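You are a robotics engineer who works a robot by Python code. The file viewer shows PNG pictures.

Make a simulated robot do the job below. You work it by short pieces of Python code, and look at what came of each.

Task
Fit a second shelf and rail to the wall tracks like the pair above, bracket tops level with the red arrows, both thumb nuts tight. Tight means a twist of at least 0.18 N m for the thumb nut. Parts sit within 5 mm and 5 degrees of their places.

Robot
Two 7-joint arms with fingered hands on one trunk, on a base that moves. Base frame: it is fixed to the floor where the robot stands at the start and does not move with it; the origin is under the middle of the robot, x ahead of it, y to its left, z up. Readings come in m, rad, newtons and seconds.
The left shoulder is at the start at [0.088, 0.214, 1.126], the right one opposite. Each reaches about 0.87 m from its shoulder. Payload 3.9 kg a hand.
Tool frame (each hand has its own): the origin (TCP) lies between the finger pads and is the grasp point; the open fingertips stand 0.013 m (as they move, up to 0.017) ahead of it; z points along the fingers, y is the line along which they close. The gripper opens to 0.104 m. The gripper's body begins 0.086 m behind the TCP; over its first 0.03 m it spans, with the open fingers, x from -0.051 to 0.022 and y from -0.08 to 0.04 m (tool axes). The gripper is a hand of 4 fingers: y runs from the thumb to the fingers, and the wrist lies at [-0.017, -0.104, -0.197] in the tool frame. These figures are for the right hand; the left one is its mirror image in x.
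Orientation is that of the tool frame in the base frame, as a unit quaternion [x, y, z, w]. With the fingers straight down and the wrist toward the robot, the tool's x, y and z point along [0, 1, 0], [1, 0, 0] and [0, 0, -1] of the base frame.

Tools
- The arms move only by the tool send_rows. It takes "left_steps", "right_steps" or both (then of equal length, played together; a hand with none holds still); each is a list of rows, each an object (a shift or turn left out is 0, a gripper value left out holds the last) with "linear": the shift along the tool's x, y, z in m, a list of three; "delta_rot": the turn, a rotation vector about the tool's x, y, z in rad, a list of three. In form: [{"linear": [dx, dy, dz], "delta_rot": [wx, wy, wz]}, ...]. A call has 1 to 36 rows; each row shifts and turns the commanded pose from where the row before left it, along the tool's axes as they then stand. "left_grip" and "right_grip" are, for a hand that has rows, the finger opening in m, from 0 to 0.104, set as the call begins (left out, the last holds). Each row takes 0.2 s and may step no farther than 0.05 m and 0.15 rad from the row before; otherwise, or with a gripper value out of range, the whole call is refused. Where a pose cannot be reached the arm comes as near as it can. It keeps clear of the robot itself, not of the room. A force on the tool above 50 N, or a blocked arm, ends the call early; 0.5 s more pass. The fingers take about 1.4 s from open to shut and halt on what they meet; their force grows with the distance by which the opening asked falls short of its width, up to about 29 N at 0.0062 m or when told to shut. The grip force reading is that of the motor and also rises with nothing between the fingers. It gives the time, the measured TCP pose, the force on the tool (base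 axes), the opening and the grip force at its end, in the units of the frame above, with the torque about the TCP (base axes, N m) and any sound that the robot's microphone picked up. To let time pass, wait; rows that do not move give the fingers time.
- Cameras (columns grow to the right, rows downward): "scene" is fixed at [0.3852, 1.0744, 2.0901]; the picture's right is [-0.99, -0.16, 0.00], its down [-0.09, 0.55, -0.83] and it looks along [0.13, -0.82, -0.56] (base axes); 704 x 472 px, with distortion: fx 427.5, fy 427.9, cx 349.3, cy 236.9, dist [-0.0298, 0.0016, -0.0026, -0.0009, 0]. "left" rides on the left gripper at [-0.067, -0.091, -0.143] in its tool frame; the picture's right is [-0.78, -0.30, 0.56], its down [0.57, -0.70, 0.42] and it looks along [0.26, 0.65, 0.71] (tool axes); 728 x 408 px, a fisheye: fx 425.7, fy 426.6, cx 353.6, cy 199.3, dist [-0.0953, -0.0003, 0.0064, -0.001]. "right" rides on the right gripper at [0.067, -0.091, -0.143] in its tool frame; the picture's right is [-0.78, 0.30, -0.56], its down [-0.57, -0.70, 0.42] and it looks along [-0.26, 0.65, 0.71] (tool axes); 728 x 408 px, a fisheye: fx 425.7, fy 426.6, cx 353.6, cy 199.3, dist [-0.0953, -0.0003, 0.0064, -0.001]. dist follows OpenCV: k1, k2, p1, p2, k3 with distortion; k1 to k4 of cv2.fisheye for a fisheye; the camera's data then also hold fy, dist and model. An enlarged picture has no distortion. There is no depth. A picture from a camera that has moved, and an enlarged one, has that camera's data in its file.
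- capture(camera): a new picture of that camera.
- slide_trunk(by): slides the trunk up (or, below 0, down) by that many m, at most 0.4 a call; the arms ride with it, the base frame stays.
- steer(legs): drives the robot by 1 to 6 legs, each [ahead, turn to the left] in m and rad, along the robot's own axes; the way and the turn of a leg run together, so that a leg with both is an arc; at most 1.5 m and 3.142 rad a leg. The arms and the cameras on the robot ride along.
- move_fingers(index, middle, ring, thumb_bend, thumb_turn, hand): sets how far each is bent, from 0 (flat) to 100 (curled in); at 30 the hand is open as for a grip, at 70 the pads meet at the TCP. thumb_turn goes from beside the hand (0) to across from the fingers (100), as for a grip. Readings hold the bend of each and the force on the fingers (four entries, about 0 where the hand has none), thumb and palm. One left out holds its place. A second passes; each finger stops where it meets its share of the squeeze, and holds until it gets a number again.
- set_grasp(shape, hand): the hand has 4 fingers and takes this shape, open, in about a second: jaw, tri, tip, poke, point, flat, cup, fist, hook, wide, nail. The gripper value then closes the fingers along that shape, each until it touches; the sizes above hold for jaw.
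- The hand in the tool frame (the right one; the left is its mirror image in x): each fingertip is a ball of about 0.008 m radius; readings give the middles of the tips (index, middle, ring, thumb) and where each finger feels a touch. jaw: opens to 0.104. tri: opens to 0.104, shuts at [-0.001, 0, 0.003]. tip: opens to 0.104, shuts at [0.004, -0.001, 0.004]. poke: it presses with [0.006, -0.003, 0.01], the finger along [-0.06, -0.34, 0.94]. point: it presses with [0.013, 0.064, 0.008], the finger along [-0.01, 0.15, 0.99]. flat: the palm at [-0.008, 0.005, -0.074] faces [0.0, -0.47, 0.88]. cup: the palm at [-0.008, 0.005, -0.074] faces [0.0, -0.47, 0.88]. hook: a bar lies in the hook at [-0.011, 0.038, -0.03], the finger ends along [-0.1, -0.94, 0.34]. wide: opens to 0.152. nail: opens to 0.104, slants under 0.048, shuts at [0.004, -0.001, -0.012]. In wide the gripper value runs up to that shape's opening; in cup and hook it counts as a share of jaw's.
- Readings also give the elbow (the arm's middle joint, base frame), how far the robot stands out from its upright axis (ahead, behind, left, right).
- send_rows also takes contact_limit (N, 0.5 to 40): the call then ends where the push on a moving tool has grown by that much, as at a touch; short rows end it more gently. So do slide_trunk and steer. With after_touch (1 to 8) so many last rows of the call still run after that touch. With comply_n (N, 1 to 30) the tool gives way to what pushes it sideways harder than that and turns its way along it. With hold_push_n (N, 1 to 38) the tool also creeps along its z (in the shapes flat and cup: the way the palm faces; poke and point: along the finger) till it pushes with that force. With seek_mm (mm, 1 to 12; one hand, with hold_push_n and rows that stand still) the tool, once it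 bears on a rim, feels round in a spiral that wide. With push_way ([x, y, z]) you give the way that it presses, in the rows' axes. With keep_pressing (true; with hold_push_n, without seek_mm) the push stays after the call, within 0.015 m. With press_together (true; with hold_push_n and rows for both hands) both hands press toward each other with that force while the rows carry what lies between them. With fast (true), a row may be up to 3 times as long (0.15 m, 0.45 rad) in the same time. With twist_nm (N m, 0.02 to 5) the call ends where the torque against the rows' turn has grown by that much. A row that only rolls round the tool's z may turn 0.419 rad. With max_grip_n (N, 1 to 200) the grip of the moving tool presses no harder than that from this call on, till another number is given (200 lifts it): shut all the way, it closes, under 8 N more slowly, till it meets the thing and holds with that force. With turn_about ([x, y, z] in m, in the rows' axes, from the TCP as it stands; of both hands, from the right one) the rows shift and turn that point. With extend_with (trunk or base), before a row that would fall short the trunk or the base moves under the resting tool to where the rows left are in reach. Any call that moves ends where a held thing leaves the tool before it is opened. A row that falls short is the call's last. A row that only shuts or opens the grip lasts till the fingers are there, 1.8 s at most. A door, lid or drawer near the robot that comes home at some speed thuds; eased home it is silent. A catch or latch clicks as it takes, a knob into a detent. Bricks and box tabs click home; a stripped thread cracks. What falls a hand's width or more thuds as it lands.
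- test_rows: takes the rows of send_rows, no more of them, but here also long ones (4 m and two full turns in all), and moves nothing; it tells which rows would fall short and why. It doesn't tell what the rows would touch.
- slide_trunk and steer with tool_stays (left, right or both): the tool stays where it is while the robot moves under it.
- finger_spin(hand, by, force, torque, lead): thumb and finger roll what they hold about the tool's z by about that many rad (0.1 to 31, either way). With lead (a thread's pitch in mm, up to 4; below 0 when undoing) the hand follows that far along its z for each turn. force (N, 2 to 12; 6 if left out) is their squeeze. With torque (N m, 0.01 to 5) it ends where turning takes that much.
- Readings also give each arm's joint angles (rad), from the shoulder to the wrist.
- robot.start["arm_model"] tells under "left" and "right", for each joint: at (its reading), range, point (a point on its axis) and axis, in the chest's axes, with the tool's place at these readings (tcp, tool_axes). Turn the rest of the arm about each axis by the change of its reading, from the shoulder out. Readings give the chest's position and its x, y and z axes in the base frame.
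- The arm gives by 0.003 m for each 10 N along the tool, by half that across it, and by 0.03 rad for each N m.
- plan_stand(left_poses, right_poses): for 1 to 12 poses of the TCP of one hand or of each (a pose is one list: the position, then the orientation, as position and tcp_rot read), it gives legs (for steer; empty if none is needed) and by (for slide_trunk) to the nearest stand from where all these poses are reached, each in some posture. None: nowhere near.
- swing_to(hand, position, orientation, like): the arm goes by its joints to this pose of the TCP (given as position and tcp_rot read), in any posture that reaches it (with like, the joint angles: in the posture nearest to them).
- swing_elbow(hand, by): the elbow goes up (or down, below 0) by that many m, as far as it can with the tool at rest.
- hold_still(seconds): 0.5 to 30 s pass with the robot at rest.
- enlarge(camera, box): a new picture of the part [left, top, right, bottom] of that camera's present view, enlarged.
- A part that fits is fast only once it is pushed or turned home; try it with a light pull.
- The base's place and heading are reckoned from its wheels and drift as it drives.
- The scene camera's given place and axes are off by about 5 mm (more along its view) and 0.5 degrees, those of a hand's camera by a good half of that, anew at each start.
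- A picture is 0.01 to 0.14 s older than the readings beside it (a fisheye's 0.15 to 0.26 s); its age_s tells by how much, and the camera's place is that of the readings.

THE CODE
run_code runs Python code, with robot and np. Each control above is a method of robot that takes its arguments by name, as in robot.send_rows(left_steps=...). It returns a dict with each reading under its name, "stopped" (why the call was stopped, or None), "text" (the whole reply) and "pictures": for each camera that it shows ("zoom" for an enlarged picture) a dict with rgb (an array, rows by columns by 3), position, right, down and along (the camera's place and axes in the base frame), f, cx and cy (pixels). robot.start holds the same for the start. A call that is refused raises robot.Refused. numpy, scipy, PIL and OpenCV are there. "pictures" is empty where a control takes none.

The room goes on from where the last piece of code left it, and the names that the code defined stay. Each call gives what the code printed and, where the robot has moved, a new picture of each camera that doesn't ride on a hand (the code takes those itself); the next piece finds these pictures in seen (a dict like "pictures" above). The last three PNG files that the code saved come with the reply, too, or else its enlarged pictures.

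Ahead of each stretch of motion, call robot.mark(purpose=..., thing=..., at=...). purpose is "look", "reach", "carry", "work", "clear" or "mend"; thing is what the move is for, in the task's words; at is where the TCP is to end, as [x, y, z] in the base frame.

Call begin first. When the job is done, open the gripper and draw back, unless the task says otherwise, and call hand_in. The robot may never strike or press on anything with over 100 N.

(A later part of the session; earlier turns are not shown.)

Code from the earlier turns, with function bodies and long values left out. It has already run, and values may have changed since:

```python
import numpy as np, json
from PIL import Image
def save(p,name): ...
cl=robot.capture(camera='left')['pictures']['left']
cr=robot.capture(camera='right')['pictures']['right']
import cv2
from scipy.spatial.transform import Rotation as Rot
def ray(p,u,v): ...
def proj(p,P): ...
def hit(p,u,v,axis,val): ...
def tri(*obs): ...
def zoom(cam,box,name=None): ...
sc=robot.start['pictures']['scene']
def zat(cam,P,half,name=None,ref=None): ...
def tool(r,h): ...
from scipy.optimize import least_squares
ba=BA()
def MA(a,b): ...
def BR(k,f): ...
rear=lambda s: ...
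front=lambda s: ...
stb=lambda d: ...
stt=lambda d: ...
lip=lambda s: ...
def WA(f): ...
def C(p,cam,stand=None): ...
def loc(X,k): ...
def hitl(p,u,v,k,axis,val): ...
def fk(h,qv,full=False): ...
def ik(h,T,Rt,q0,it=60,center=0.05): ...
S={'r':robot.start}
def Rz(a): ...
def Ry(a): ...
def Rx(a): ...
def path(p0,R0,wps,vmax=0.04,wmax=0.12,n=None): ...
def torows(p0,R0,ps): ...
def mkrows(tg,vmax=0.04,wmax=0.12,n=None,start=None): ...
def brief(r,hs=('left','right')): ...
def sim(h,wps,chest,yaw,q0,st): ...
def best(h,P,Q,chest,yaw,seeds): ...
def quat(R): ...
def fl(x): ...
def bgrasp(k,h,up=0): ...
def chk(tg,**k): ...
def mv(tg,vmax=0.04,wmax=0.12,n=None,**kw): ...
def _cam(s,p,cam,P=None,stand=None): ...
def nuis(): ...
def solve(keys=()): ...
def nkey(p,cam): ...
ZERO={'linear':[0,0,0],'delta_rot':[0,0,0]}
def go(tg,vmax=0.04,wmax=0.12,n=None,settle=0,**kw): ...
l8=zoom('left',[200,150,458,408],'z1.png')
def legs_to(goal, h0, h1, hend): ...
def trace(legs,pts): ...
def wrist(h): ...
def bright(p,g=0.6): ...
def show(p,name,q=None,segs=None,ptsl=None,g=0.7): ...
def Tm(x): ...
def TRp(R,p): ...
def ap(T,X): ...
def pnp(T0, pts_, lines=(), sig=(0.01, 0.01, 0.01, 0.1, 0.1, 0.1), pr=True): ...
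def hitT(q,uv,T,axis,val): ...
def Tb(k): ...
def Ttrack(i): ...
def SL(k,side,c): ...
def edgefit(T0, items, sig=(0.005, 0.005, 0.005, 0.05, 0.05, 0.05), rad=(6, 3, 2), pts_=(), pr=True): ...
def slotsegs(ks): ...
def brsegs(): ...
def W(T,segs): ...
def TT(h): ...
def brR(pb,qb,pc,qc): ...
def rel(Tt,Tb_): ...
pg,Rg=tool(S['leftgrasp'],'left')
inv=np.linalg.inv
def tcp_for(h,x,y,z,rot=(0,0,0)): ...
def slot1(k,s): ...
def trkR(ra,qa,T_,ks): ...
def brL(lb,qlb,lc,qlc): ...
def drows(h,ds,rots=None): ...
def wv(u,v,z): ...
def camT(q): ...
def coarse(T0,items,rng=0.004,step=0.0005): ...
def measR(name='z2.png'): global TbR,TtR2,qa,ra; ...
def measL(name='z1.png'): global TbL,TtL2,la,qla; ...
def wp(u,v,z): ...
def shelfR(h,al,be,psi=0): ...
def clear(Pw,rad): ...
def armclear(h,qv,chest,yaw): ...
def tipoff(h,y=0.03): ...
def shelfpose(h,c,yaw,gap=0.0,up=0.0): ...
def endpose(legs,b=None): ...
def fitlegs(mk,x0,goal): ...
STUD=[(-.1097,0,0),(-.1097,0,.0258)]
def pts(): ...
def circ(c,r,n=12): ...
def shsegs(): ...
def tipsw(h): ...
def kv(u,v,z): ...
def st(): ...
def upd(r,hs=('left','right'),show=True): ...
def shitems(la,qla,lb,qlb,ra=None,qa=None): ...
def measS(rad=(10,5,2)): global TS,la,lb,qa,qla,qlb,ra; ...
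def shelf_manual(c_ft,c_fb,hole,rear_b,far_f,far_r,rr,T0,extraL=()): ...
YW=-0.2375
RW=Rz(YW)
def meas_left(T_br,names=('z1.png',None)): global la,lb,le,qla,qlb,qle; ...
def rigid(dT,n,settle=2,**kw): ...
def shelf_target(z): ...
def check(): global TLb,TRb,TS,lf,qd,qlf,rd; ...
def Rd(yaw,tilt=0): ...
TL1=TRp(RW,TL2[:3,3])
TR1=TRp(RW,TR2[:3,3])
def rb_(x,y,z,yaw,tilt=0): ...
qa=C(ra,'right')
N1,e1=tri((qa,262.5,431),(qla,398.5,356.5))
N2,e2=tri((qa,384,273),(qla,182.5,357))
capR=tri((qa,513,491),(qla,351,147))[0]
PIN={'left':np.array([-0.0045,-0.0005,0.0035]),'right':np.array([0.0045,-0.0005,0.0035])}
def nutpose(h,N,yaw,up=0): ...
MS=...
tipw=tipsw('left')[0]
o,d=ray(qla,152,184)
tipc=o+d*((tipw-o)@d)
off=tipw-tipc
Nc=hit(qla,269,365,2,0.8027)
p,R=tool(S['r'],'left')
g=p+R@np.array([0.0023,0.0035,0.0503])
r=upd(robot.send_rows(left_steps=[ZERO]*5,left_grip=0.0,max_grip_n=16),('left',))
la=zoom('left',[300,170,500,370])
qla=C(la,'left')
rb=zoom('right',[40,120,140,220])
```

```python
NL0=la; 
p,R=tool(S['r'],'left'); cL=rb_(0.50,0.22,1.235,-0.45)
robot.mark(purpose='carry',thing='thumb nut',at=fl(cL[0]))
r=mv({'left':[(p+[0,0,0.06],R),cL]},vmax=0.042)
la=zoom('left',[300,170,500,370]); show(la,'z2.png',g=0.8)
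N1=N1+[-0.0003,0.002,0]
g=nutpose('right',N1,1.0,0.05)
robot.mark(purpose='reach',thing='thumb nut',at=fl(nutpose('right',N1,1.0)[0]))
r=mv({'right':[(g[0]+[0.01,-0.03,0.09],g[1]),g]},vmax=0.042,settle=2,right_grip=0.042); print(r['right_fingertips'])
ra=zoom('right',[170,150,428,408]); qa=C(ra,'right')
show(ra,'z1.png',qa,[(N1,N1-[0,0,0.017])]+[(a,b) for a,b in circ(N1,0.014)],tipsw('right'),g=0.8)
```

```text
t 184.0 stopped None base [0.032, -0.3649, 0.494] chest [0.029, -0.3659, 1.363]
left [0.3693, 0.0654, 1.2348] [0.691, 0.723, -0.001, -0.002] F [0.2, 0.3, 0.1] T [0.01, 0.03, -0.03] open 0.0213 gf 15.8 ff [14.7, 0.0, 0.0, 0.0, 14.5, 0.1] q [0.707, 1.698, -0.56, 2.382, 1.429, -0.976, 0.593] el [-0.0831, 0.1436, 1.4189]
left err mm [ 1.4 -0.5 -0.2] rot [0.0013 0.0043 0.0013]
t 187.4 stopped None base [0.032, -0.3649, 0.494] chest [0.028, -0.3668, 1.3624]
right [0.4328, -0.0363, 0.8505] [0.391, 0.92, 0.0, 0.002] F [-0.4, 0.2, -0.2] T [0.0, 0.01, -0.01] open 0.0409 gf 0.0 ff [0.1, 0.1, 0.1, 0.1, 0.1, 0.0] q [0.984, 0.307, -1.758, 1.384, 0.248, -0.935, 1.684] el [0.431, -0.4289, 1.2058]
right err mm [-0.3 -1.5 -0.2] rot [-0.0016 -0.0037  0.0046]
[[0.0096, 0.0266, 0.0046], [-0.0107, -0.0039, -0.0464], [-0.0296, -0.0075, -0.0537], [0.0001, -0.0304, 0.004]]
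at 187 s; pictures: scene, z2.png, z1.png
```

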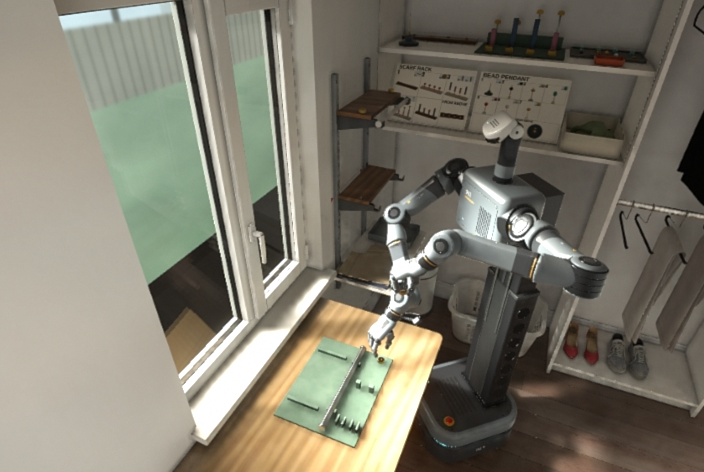

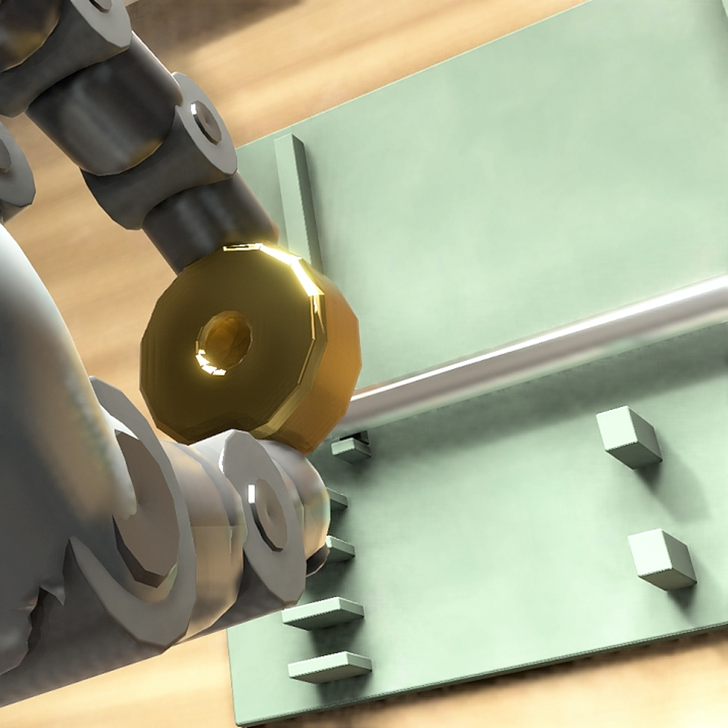

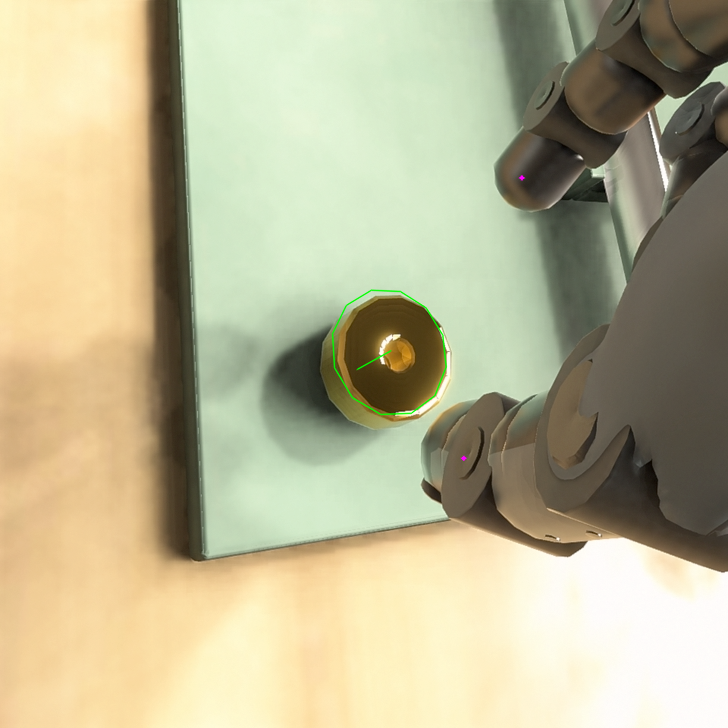

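```python
tipw=tipsw('right')[0]; o,d=ray(qa,530,177); off=tipw-(o+d*((tipw-o)@d)); print('tip offset',off*1e3)
Nc=hit(qa,397,353,2,0.8027); nt=ap(inv(TT('right')),[Nc,Nc+off]); print(nt)
nt=nt.mean(0); p,R=tool(S['r'],'right'); dt=np.array([nt[0]-0.0035,nt[1]+0.0015,p[2]-0.8027]); print(dt)
g=p+R@dt
robot.mark(purpose='reach',thing='thumb nut',at=fl(g))
r=mv({'right':[(p+R@(dt*[1,1,0.5]),R),(g,R)]},vmax=0.015)
r=upd(robot.send_rows(right_steps=[ZERO]*5,right_grip=0.0,max_grip_n=16),('right',)); print(r['right_fingertips'],r.get('right_touch'))
ra=zoom('right',[215,170,415,370]); qa=C(ra,'right'); show(ra,'z1.png',qa,None,tipsw('right'),g=0.8); NR0=ra
```

```text
tip offset [-1.3298  0.5438 -1.0129]
[[0.0039 0.001  0.0478]
 [0.0052 0.0004 0.0488]]
[0.0011 0.0022 0.0478]
t 188.8 stopped None base [0.032, -0.3649, 0.494] chest [0.0293, -0.3659, 1.3607]
right [0.4336, -0.0329, 0.8032] [0.391, 0.92, 0.0, 0.002] F [-0.2, 0.2, -0.1] T [-0.05, 0.02, -0.01] open 0.0409 gf 0.0 ff [0.0, 0.0, 0.1, 0.0, 0.0, 0.1] q [0.923, 0.202, -1.798, 1.166, 0.202, -0.824, 1.716] el [0.4039, -0.4144, 1.1792]
right err mm [-0.2  1.2  0.5] rot [0. 0. 0.]
t 190.9 stopped None base [0.032, -0.3649, 0.494] chest [0.0293, -0.3659, 1.3607]
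right [0.4336, -0.033, 0.8032] [0.392, 0.92, 0.0, 0.002] F [-0.7, 0.2, 0.5] T [0.0, -0.01, 0.0] open 0.0202 gf 16.5 ff [15.3, 0.1, 0.0, 0.0, 15.3, 0.0] q [0.923, 0.204, -1.798, 1.166, 0.201, -0.824, 1.716] el [0.4039, -0.4144, 1.1792]
[[0.0079, 0.0169, 0.0049], [-0.0109, -0.0031, -0.0564], [-0.0302, -0.0072, -0.063], [-0.0026, -0.0206, 0.0015]] [[0.0076, 0.0113, 0.004], None, None, [-0.0004, -0.0136, 0.0027]]
at 191 s; pictures: scene, z1.png
```

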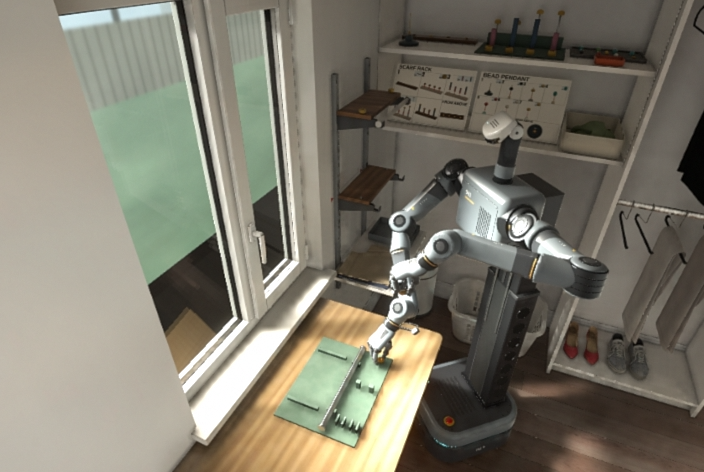

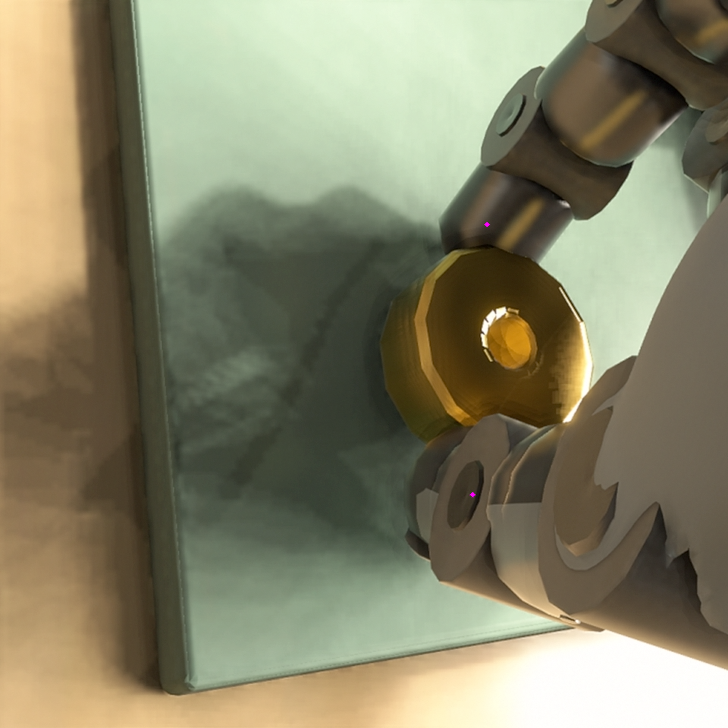

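```python
p,R=tool(S['r'],'right'); cR=rb_(0.57,-0.17,1.225,0.15)
robot.mark(purpose='carry',thing='thumb nut',at=fl(cR[0]))
r=mv({'right':[(p+[0,0,0.06],R),(p+[0.06,-0.13,0.2],R),cR]},vmax=0.042)
legs=[[0.0,float(YW-0.25-r['robot x, y, heading'][2])]]
trace(legs,{k:v for k,v in pts().items() if k in('Rtcp','Rwr','Rel','Ltcp','Lwr','Lel')})
```

```text
t 194.5 stopped None base [0.032, -0.3649, 0.494] chest [0.0296, -0.3654, 1.3655]
right [0.6147, -0.2448, 1.2247] [0.448, 0.894, -0.003, 0.001] F [0.3, -1.1, -0.2] T [-0.03, 0.01, 0.04] open 0.0191 gf 15.2 ff [15.8, 0.0, 0.0, 0.0, 15.8, 0.0] q [1.461, 1.447, -1.405, 2.218, 1.138, -1.042, 1.122] el [0.4559, -0.6586, 1.4457]
right err mm [ 0.2 -0.5 -0.3] rot [-0.0063  0.0009 -0.0023]
Rtcp u -0.24 -0.16 v -0.21 0.33 end [-0.2419 -0.2134  0.0639]
Rwr u -0.35 -0.24 v -0.22 0.24 end [-0.346  -0.2203  0.2615]
Ltcp u -0.52 -0.22 v 0.18 0.58 end [-0.2179  0.1814  0.0738]
Lwr u -0.62 -0.29 v 0.26 0.57 end [-0.2873  0.2596  0.2713]
Rel u -0.64 -0.28 v -0.42 -0.11 end [-0.6361 -0.4159  0.2849]
Lel u -0.98 -0.5 v 0.54 0.61 end [-0.5022  0.5406  0.2627]
0.032 -0.3649 -0.4875000000000001
at 195 s; pictures: scene
```

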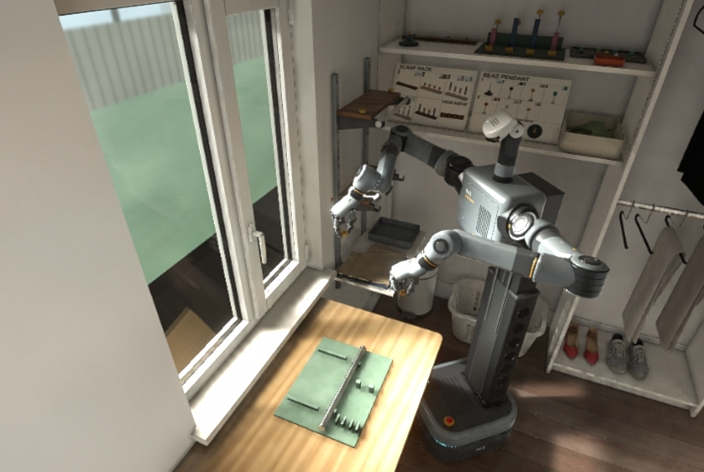

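```python
robot.mark(purpose='carry',thing='thumb nuts',at=fl(wp(-0.24,-0.21,0.064)))
r=upd(robot.steer(legs=legs)); upd(robot.hold_still(seconds=0.5),show=False)
c6=robot.capture(camera='right')['pictures']['right']; c7=robot.capture(camera='left')['pictures']['left']
TS0=TRp(RW,ap(TL1,(-0.0775,-0.1725,0.015))[0])
segs=W(TS0,shsegs())+W(TL1,[STUD])+W(TR1,[STUD])
show(c6,'r.png',C(c6,'right'),None,ap(TL1,[STUD[1]]).tolist()+ap(TR1,[STUD[1]]).tolist()); show(c7,'l.png',C(c7,'left'),None,ap(TL1,[STUD[1]]).tolist()+ap(TR1,[STUD[1]]).tolist())
```

```text
t 197.6 stopped None base [0.0294, -0.3638, -0.5] chest [0.0298, -0.3652, 1.3655]
left [0.5786, -0.4146, 1.2346] [0.952, 0.306, 0.0, -0.002] F [-0.9, -0.4, -0.4] T [0.03, 0.0, 0.03] open 0.0217 gf 16.1 ff [15.7, 0.1, 0.0, 0.0, 15.7, 0.0] q [0.707, 1.7, -0.574, 2.384, 1.417, -0.963, 0.597] el [0.3956, 0.0059, 1.4238]
right [0.4512, -0.79, 1.2245] [0.819, 0.574, 0.001, -0.002] F [-0.4, 0.4, -1.0] T [-0.02, -0.04, -0.02] open 0.0191 gf 16.2 ff [15.5, 0.0, 0.1, 0.0, 15.5, 0.0] q [1.456, 1.45, -1.403, 2.22, 1.136, -1.033, 1.122] el [0.0119, -0.8854, 1.4471]
at 198 s; pictures: scene, r.png, l.png
```

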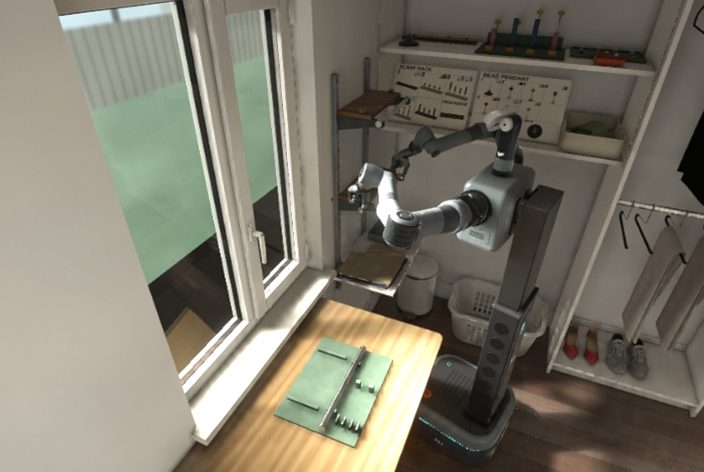

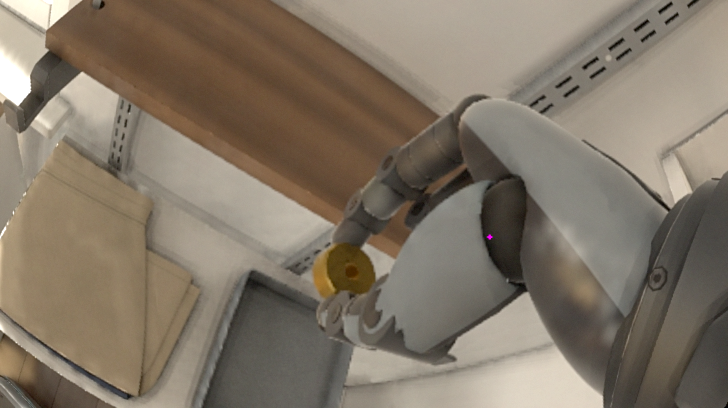

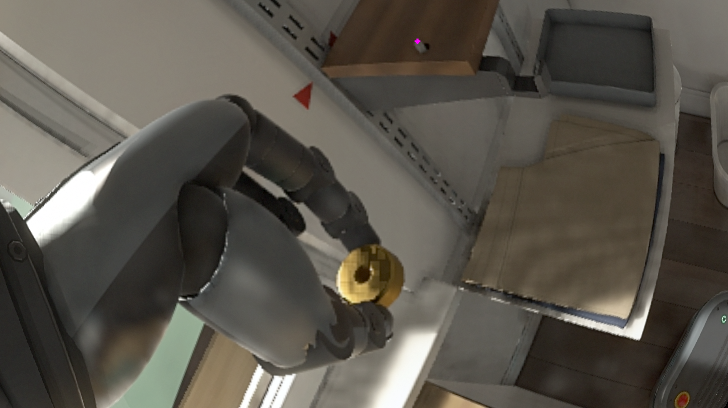

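```python
NT={'left':np.array([-0.0033,-0.0017,-0.003]),'right':np.array([0.0035,-0.0015,-0.001])}
stud={'left':ap(TL1,(-0.1097,-0.0004,0.025))[0],'right':ap(TR1,(-0.1095,-0.001,0.025))[0]}
YAW={'left':-0.75,'right':0.0}
tg={h:[(stud[h]+[0,0,0.042]-Rd(YAW[h])@NT[h],Rd(YAW[h]))] for h in stud}
robot.mark(purpose='carry',thing='thumb nuts',at=fl(tg['left'][0][0]))
r=mv(tg,vmax=0.03,settle=2)
print([loc(r[h+'_elbow'],'W') for h in stud],r.get('left_touch'),r.get('right_touch'))
la=zoom('left',[325,215,465,355]); qla=C(la,'left'); ra=zoom('right',[250,215,390,355]); qa=C(ra,'right')
show(la,'z1.png',qla,None,[stud['left']],g=0.8); show(ra,'z2.png',qa,None,[stud['right']],g=0.8)
lb=zoom('left',[400,0,728,300]); show(lb,'z3.png',g=0.8)
```

```text
t 200.6 stopped None base [0.0293, -0.3638, -0.5] chest [0.0287, -0.3665, 1.3642]
left [0.6048, -0.6097, 1.2242] [0.958, 0.287, 0.001, 0.0] F [-0.1, -0.2, -0.7] T [0.03, -0.01, 0.04] open 0.0217 gf 15.3 ff [15.6, 0.0, 0.0, 0.0, 15.6, 0.0] q [1.122, 0.925, -0.908, 1.899, 1.065, -1.25, 0.677] el [0.4954, -0.1762, 1.3349]
right [0.5237, -0.9423, 1.226] [0.785, 0.619, 0.0, -0.001] F [-1.5, 0.5, -0.7] T [-0.04, 0.01, 0.02] open 0.0191 gf 16.3 ff [15.2, 0.0, 0.0, 0.0, 15.2, 0.1] q [1.45, 1.244, -1.382, 1.548, 1.494, -0.888, 0.431] el [0.0716, -0.8788, 1.4296]
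left err mm [-2.1 -0.5  0.7] rot [ 0.0006 -0.0019 -0.0011]
right err mm [-2.   1.2 -0.9] rot [0.0016 0.0012 0.0021]
[array([-0.3376,  0.3938,  0.1754]), array([-0.5842, -0.3888,  0.2701])] [[-0.0075, 0.0121, 0.004], None, None, [-0.0006, -0.0146, 0.003]] [[0.0079, 0.0125, 0.0045], None, None, [0.0009, -0.014, 0.0027]]
at 201 s; pictures: scene, z1.png, z2.png, z3.png
```

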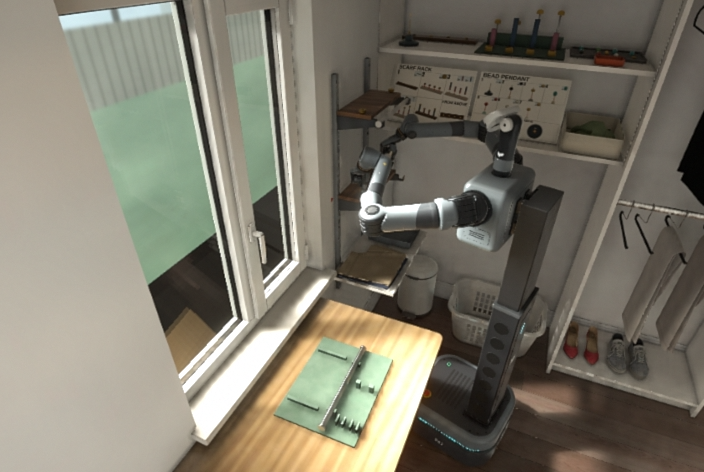

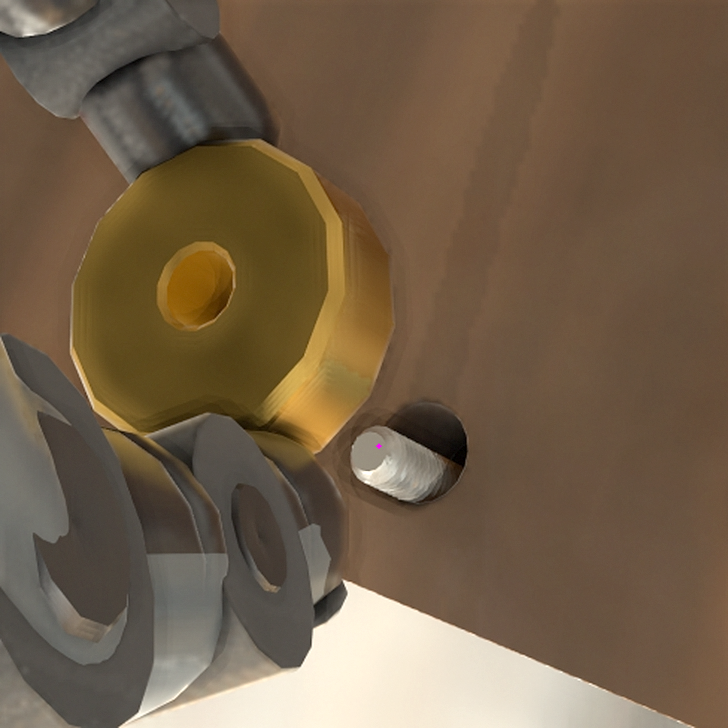

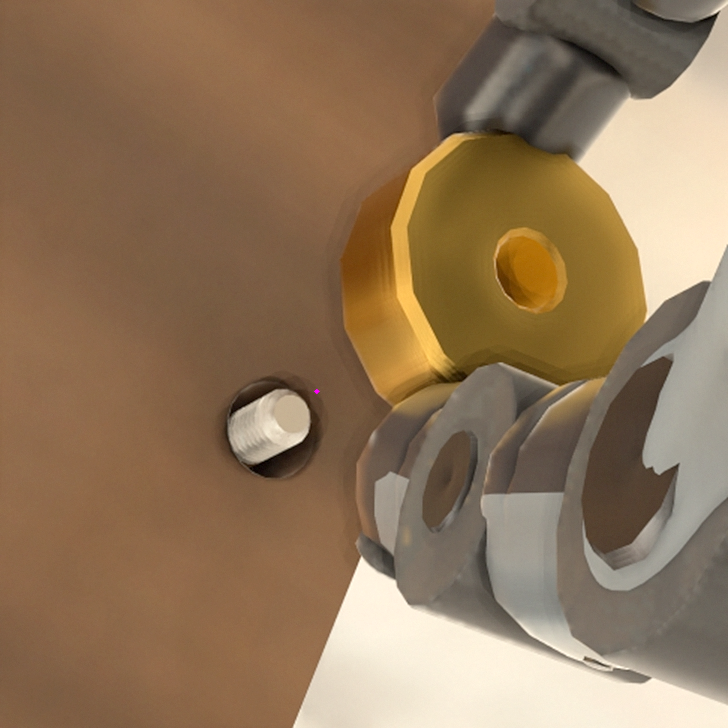

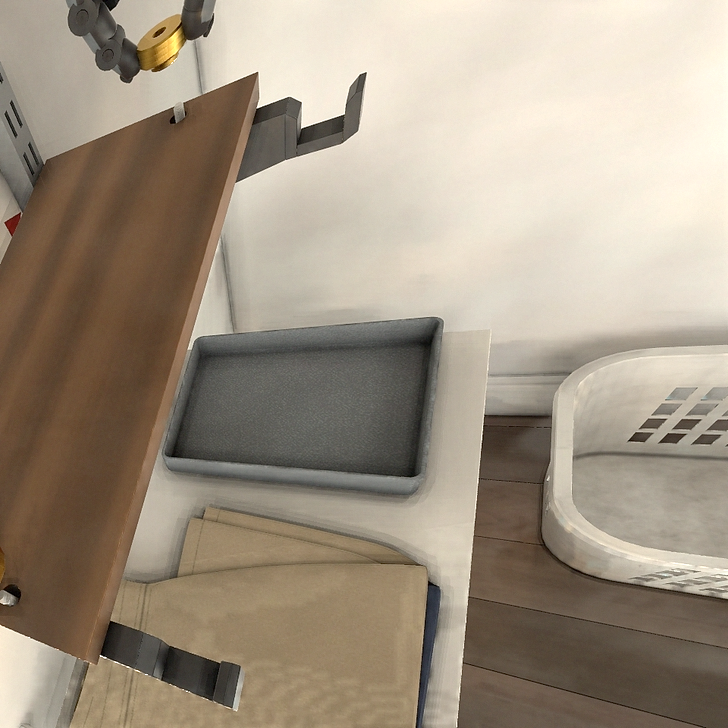

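```python
c6=robot.capture(camera='right')['pictures']['right']; c7=robot.capture(camera='left')['pictures']['left']
print(proj(C(c7,'left'),[stud['right'],stud['right']+[0,0,.04]]),proj(C(c6,'right'),[stud['left'],stud['left']+[0,0,.04]]))
lx=zoom('left',[440,0,560,30]); qlx=C(lx,'left'); show(lx,'z1.png',qlx,None,[stud['right']],g=0.8)
rx=zoom('right',[0,0,200,30]); qrx=C(rx,'right'); show(rx,'z2.png',qrx,None,[stud['left']],g=0.8)
qs=C(sc,'scene'); z=zat('scene',stud['left']+[0.01,0,0.02],20,None,ref=qs); show(z,'z3.png',g=0.7)
```

```text
[[ 514.1709  -78.5207]
 [ 496.1882 -111.5958]] [[-50.9602  -5.9291]
 [-50.5069 -48.4644]]
at 201 s; pictures: z1.png, z2.png, z3.png
```

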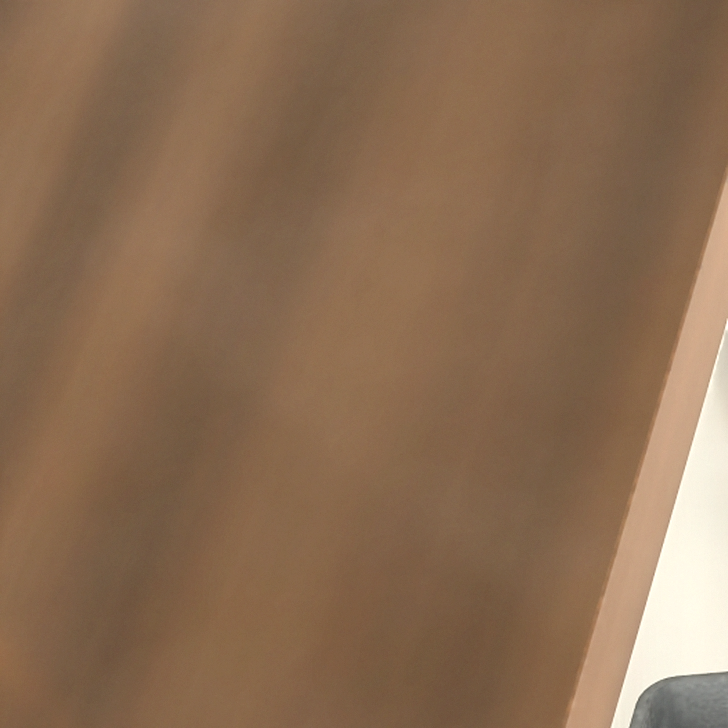

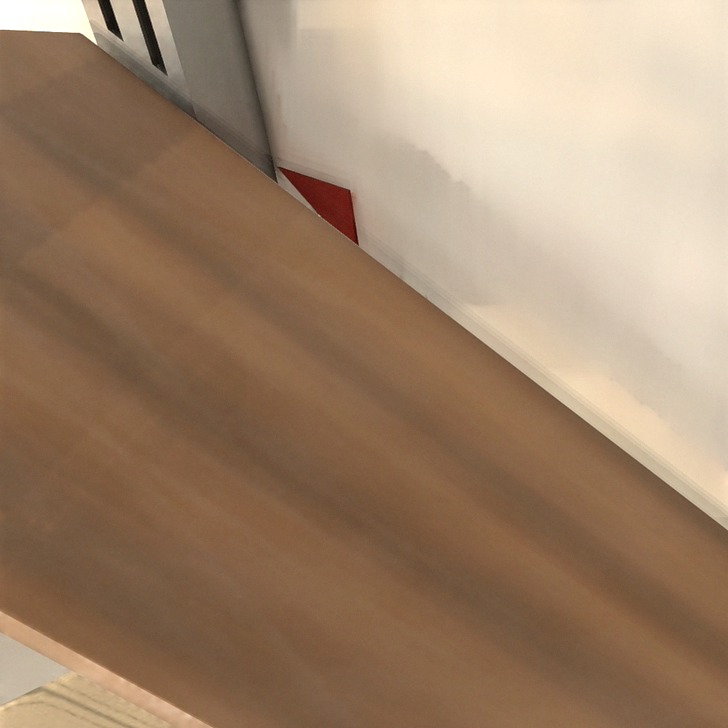

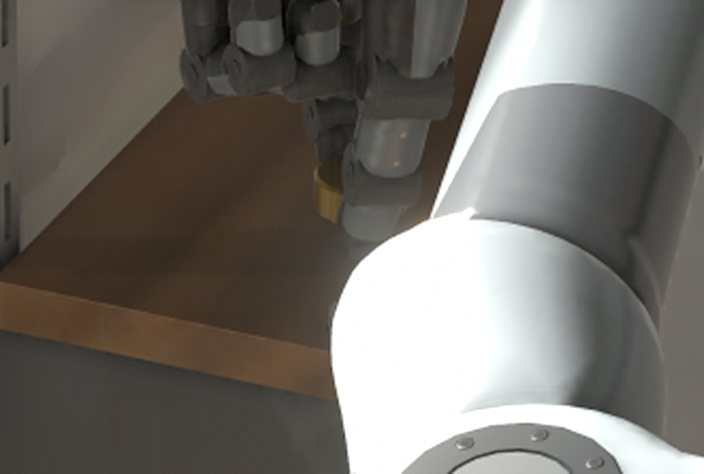

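```python
def ring(r,z,i): a=2*np.pi*i/12; return (r*np.cos(a),r*np.sin(a),z)
RN=0.014
def nutsegs(H=0.011,c=0.001):
    o=[]
    for i in range(12): o+=[(ring(RN,-c,i),ring(RN,-c,i+1)),(ring(RN-c,0,i),ring(RN-c,0,i+1)),(ring(RN,-H,i),ring(RN,-H,i+1)),(ring(.0037,0,i),ring(.0037,0,i+1))]
    return o
def nutfit(q,h,hole,outer,inner,bottom):
    ztop=tool(S['r'],h)[0][2]-NT[h][2]; c0=hit(q,*hole,2,ztop)
    def near(T,r,z,uv): U=proj(q,ap(T,[ring(r,z,i) for i in range(12)])); d=U-uv; return d[np.linalg.norm(d,axis=1).argmin()]
    def res(x):
        T=TRp(np.eye(3),c0)@TRp(Rot.from_rotvec([x[3],x[4],0]).as_matrix()@Rz(x[5]),x[:3]); H,c=x[6],x[7]
        return np.concatenate([proj(q,T[:3,3])[0]-hole]+[near(T,RN,-c,np.array(u))/1.5 for u in outer]+[near(T,RN-c,0,np.array(u))/1.5 for u in inner]+[near(T,RN,-H,np.array(u))/1.5 for u in bottom]+[[(H-.011)/.001,(c-.001)/.0003,x[3]/.1,x[4]/.1,x[2]/.01]])
    r=min((least_squares(res,[0,0,0,0,0,a,.011,.001],x_scale=0.01,loss='soft_l1') for a in np.arange(0,0.52,0.07)),key=lambda r:r.cost); x=r.x
    print(h,'cost',round(r.cost,1),'x',x,'sd',np.sqrt(np.diag(np.linalg.inv(r.jac.T@r.jac))))
    return TRp(np.eye(3),c0)@TRp(Rot.from_rotvec([x[3],x[4],0]).as_matrix()@Rz(x[5]),x[:3]),x[6],x[7],c0
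TNR,H_,c_,c0R=nutfit(qa,'right',(531,269),[(410,172),(393,226),(395,291),(450,134),(637,250),(646,311)],[(424,176),(410,229),(413,290)],[(362,209),(342,264),(345,327)])
show(ra,'z2.png',qa,W(TNR,nutsegs(H_,c_)),g=0.8)
TNL,H_,c_,c0L=nutfit(qla,'left',(196,285),[(314,169),(343,222),(341,292),(264,141),(72,284),(72,353),(104,214)],[(299,172),(328,221),(326,287)],[(363,199),(392,249),(393,318),(366,388)])
show(la,'z1.png',qla,W(TNL,nutsegs(H_,c_)),g=0.8)
for h,q,TN,c0,uv,hc in (('left',qla,TNL,c0L,(367,451),(425,453)),('right',qa,TNR,c0R,(290,411),(274,427))):
    for zs in (1.1845,):
        sp=hit(q,*uv,2,zs); print(h,'stud',sp,'hole rel',RW.T@(hit(q,*hc,2,zs-0.0105)-sp)*1e3)
        for nm,c in (('fit',TN[:3,3]),('height',c0)): print('  ',nm,'stud-nut (W mm)',RW.T@(sp-c)*1e3,'nut in tool',ap(inv(TT(h)),c)[0]*1e3)
qlb=C(lb,'left'); print('cross', tri((qlb,158,33),(qa,531,269)), tri((qlb,179,104),(qa,290,411)))
```

```text
right cost 62.4 x [ 0.0027 -0.0026 -0.0052 -0.0586  0.1168  0.5165  0.0101  0.0013] sd [0.0009 0.0009 0.0016 0.0161 0.0226 0.0096 0.0005 0.0002]
left cost 98.6 x [ 0.     -0.0002 -0.0004  0.1254  0.0361 -0.027   0.0089  0.0011] sd [0.001  0.0004 0.0014 0.0177 0.0241 0.0099 0.0004 0.0002]
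left stud [ 0.6045 -0.609   1.1845] hole rel [ -0.1692  -2.4519 -10.5   ]
   fit stud-nut (W mm) [  5.2453   5.7573 -42.3478] nut in tool [-7.6657 -0.6427 -2.6629]
   height stud-nut (W mm) [  5.3361   5.5255 -42.7   ] nut in tool [-7.5576 -0.8671 -3.015 ]
right stud [ 0.5227 -0.9379  1.1845] hole rel [  2.589   -2.7052 -10.5   ]
   fit stud-nut (W mm) [ -6.135    2.3643 -37.3037] nut in tool [1.6988 4.1172 4.1919]
   height stud-nut (W mm) [ -2.8746   0.519  -42.5   ] nut in tool [ 3.5574  0.8526 -0.9969]
cross (array([ 0.526 , -0.9396,  1.2261]), [0.0002, 0.0002]) (array([ 0.5222, -0.9376,  1.1848]), [0.0004, 0.0004])
at 201 s; pictures: z2.png, z1.png
```

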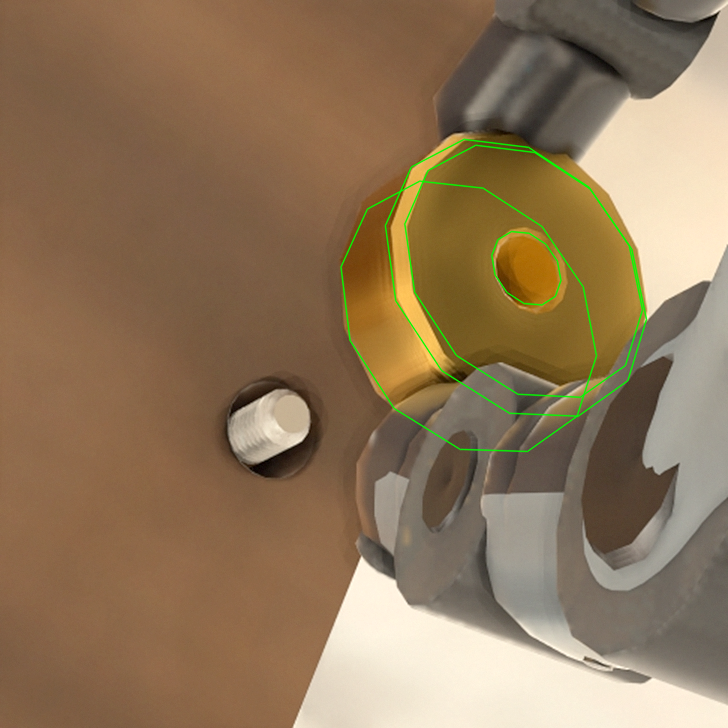

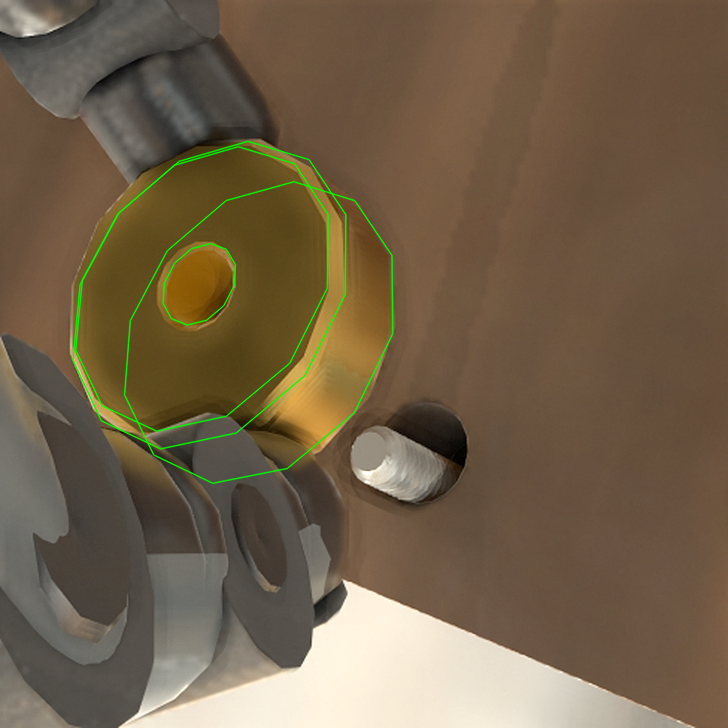

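```python
def ring(r,z,i): a=2*np.pi*i/NS; return (r*np.cos(a),r*np.sin(a),z)
def nutsegs(H=0.011,c=0.001):
    o=[]
    for i in range(NS): o+=[(ring(RN,-c,i),ring(RN,-c,i+1)),(ring(RN-c,0,i),ring(RN-c,0,i+1)),(ring(RN,-H,i),ring(RN,-H,i+1)),(ring(.0037,0,i),ring(.0037,0,i+1))]
    return o
def nutfit(q,h,hole,outer,inner,bottom):
    ztop=tool(S['r'],h)[0][2]-NT[h][2]; c0=hit(q,*hole,2,ztop)
    def near(T,r,z,uv): U=proj(q,ap(T,[ring(r,z,i) for i in range(NS)])); d=U-uv; return d[np.linalg.norm(d,axis=1).argmin()]
    mk=lambda x:TRp(np.eye(3),c0)@TRp(Rot.from_rotvec([x[3],x[4],0]).as_matrix()@Rz(x[5]),x[:3])
    def res(x):
        T=mk(x); H,c=x[6],x[7]
        return np.concatenate([proj(q,T[:3,3])[0]-hole]+[near(T,RN,-c,np.array(u))/1.5 for u in outer]+[near(T,RN-c,0,np.array(u))/1.5 for u in inner]+[near(T,RN,-H,np.array(u))/1.5 for u in bottom]+[[(H-.0105)/.001,(c-.001)/.0003,x[3]/.1,x[4]/.1,x[2]/.01]])
    r=min((least_squares(res,[0,0,0,0,0,a,.011,.001],x_scale=0.01,loss='soft_l1') for a in np.arange(0,0.45,0.09)),key=lambda r:r.cost); x=r.x
    print(NS,h,'cost',round(r.cost,1),'x',x,'sd',np.sqrt(np.diag(np.linalg.inv(r.jac.T@r.jac)))[:5])
    return mk(x),x[6],x[7],c0
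oR=((531,269),[(410,172),(393,226),(395,291),(450,134),(637,250),(646,311)],[(424,176),(410,229),(413,290)],[(362,209),(342,264),(345,327)])
oL=((196,285),[(314,169),(343,222),(341,292),(264,141),(72,284),(72,353),(104,214)],[(299,172),(328,221),(326,287)],[(363,199),(392,249),(393,318),(366,388)])
for NS in (13,15,16,14):
    TNR,HR,cR_,c0R=nutfit(qa,'right',*oR); TNL,HL,cL_,c0L=nutfit(qla,'left',*oL)
show(ra,'z2.png',qa,W(TNR,nutsegs(HR,cR_)),g=0.8); show(la,'z1.png',qla,W(TNL,nutsegs(HL,cL_)),g=0.8)
for h,q,TN,c0,uv in (('left',qla,TNL,c0L,(367,451)),('right',qa,TNR,c0R,(290,411))):
    sp=hit(q,*uv,2,1.1845)
    for nm,c in (('fit',TN[:3,3]),('height',c0)): print(h,nm,'stud-nut (W mm)',RW.T@(sp-c)*1e3,'nut in tool',ap(inv(TT(h)),c)[0]*1e3)
    print('axis',RW.T@TN[:3,2])
```

```text
13 right cost 49.9 x [ 0.011  -0.0098 -0.0182 -0.1184 -0.0712  0.23    0.0141  0.0012] sd [0.001  0.001  0.0018 0.0224 0.0273]
13 left cost 69.6 x [ 0.0092 -0.0056 -0.0134 -0.0382 -0.0767  0.131   0.012   0.0011] sd [0.0013 0.0006 0.002  0.0159 0.0213]
15 right cost 31.2 x [-0.003   0.0019  0.0038  0.0466  0.0972  0.298   0.0088  0.001 ] sd [0.0009 0.0009 0.0017 0.0148 0.0143]
15 left cost 50.6 x [-0.0045  0.0028  0.0061  0.0303  0.0741  0.2692  0.0077  0.0009] sd [0.0011 0.0006 0.0016 0.0151 0.0289]
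16 right cost 31.0 x [ 0.0011 -0.0012 -0.0021  0.0368  0.      0.0781  0.0099  0.0009] sd [0.0009 0.001  0.0017 0.0199 0.0209]
16 left cost 50.1 x [-0.0024  0.0011  0.0035 -0.0247  0.0735 -0.0196  0.0083  0.0008] sd [0.0011 0.0005 0.0016 0.0203 0.0193]
14 right cost 13.0 x [ 0.003  -0.003  -0.0055 -0.0248  0.0282  0.2661  0.0106  0.0011] sd [0.0007 0.0007 0.0012 0.0132 0.016 ]
14 left cost 22.9 x [ 0.0004 -0.0002 -0.0006  0.0247  0.0213  0.4333  0.009   0.001 ] sd [0.0007 0.0003 0.001  0.0099 0.0141]
left fit stud-nut (W mm) [  4.9243   5.6773 -42.1211] nut in tool [-7.3886 -0.4629 -2.4356]
left height stud-nut (W mm) [  5.3361   5.5255 -42.7   ] nut in tool [-7.5576 -0.8671 -3.015 ]
axis [ 0.0265 -0.019   0.9995]
right fit stud-nut (W mm) [ -6.5068   2.7639 -36.9965] nut in tool [1.298  4.4887 4.498 ]
right height stud-nut (W mm) [ -2.8746   0.519  -42.5   ] nut in tool [ 3.5574  0.8526 -0.9969]
axis [0.0216 0.0307 0.9993]
at 201 s; pictures: z2.png, z1.png
```

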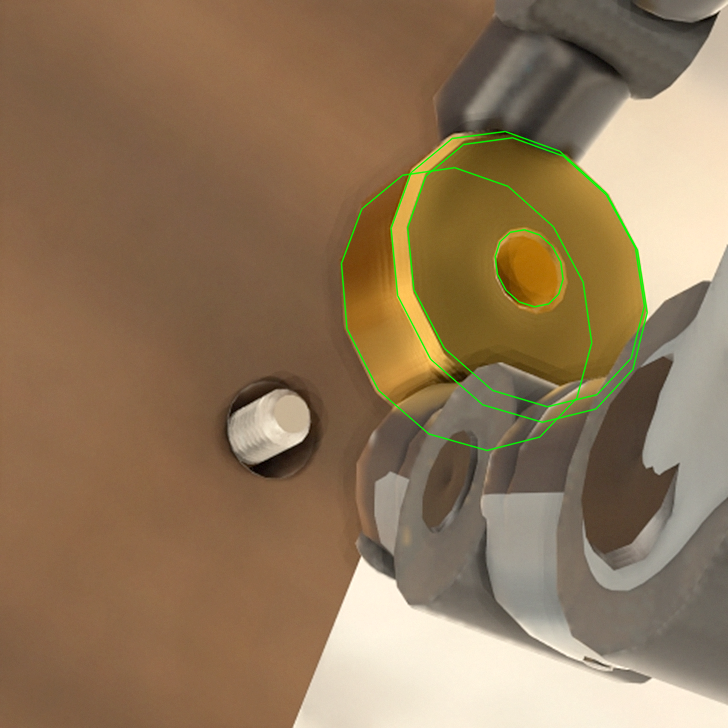

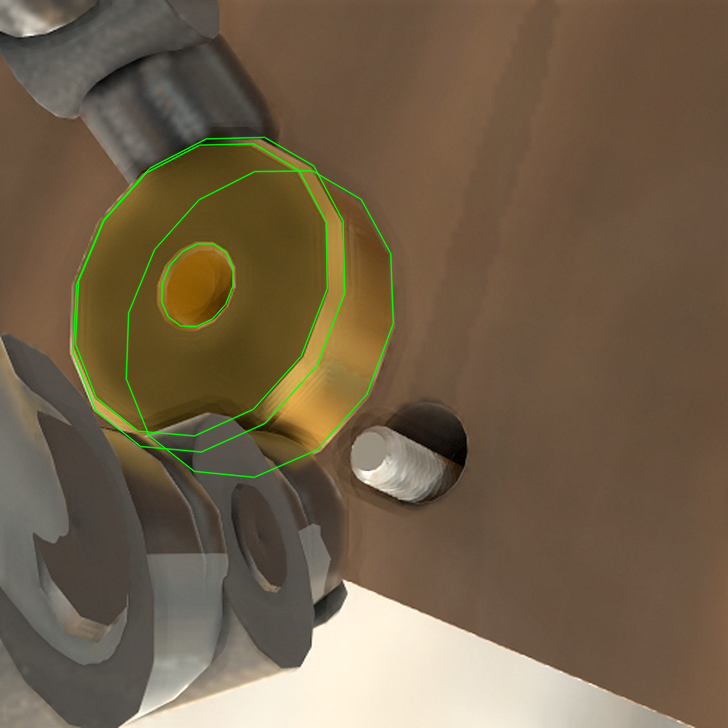

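```python
corr={'left':(wv(4.8,5.5,0),RW@np.array([0.0265,-0.019,1]),c0L),'right':(wv(-4.0,1.0,0),RW@np.array([0.0216,0.0307,1]),c0R)}
tg={}; NTc={}
for h,(d,ax,c0) in corr.items():
    p,R=tool(S['r'],h); w_=0.7*np.cross(ax/np.linalg.norm(ax),RW@np.array([-0.012,0,1])); Q=Rot.from_rotvec(w_).as_matrix()
    cb=c0-[0,0,0.0165]; P=cb+Q@(p-cb)+d
    tg[h]=[(P-[0,0,0.010],Q@R),(P-[0,0,0.019],Q@R)]
robot.mark(purpose='carry',thing='thumb nuts',at=fl(tg['left'][-1][0]))
laP,qlaP,raP,qaP=la,qla,ra,qa
spL=hit(qla,367,451,2,1.1845); spR=hit(qa,290,411,2,1.1845)
edgeL=[hit(qla,*uv,2,1.1742) for uv in ((345,580),(692,727))]; edgeR=[hit(qa,*uv,2,1.1742) for uv in ((362,557),(293,727))]
holeL=hit(qla,425,453,2,1.1742); holeR=hit(qa,274,427,2,1.1742)
r=mv(tg,vmax=0.008,settle=2)
la=zoom('left',[325,215,465,355]); qla=C(la,'left'); ra=zoom('right',[250,215,390,355]); qa=C(ra,'right')
show(la,'z1.png',qla,[edgeL]+circ(holeL,0.0053),[spL],g=0.8); show(ra,'z2.png',qa,[edgeR]+circ(holeR,0.0053),[spR],g=0.8)
lb=zoom('left',[400,0,728,300]); qlb=C(lb,'left'); im=bright(lb,0.8)[0:160,60:300]; Image.fromarray(cv2.resize(im,None,fx=4,fy=4,interpolation=cv2.INTER_CUBIC)).save('z3.png')
```

```text
t 202.6 stopped None base [0.0294, -0.3638, -0.5] chest [0.029, -0.3668, 1.3641]
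left [0.6103, -0.6063, 1.2032] [0.958, 0.287, 0.009, 0.011] F [0.9, -0.3, 0.2] T [0.0, -0.01, 0.01] open 0.0218 gf 16.4 ff [16.0, 0.1, 0.0, 0.0, 16.1, 0.1] q [1.087, 0.946, -0.935, 1.911, 1.018, -1.189, 0.681] el [0.4939, -0.1705, 1.3268]
right [0.5194, -0.9432, 1.2096] [0.786, 0.619, 0.014, 0.001] F [-0.4, -0.6, -0.6] T [-0.02, 0.04, 0.03] open 0.0191 gf 15.8 ff [15.1, 0.1, 0.0, 0.0, 15.2, 0.1] q [1.408, 1.271, -1.384, 1.588, 1.468, -0.827, 0.457] el [0.0621, -0.8833, 1.4215]
left err mm [-0.1 -1.1 -2.1] rot [0.0028 0.0014 0.0002]
right err mm [-0.2 -2.6  2.7] rot [-0.0011  0.0035 -0.0015]
at 203 s; pictures: scene, z1.png, z2.png, z3.png
```

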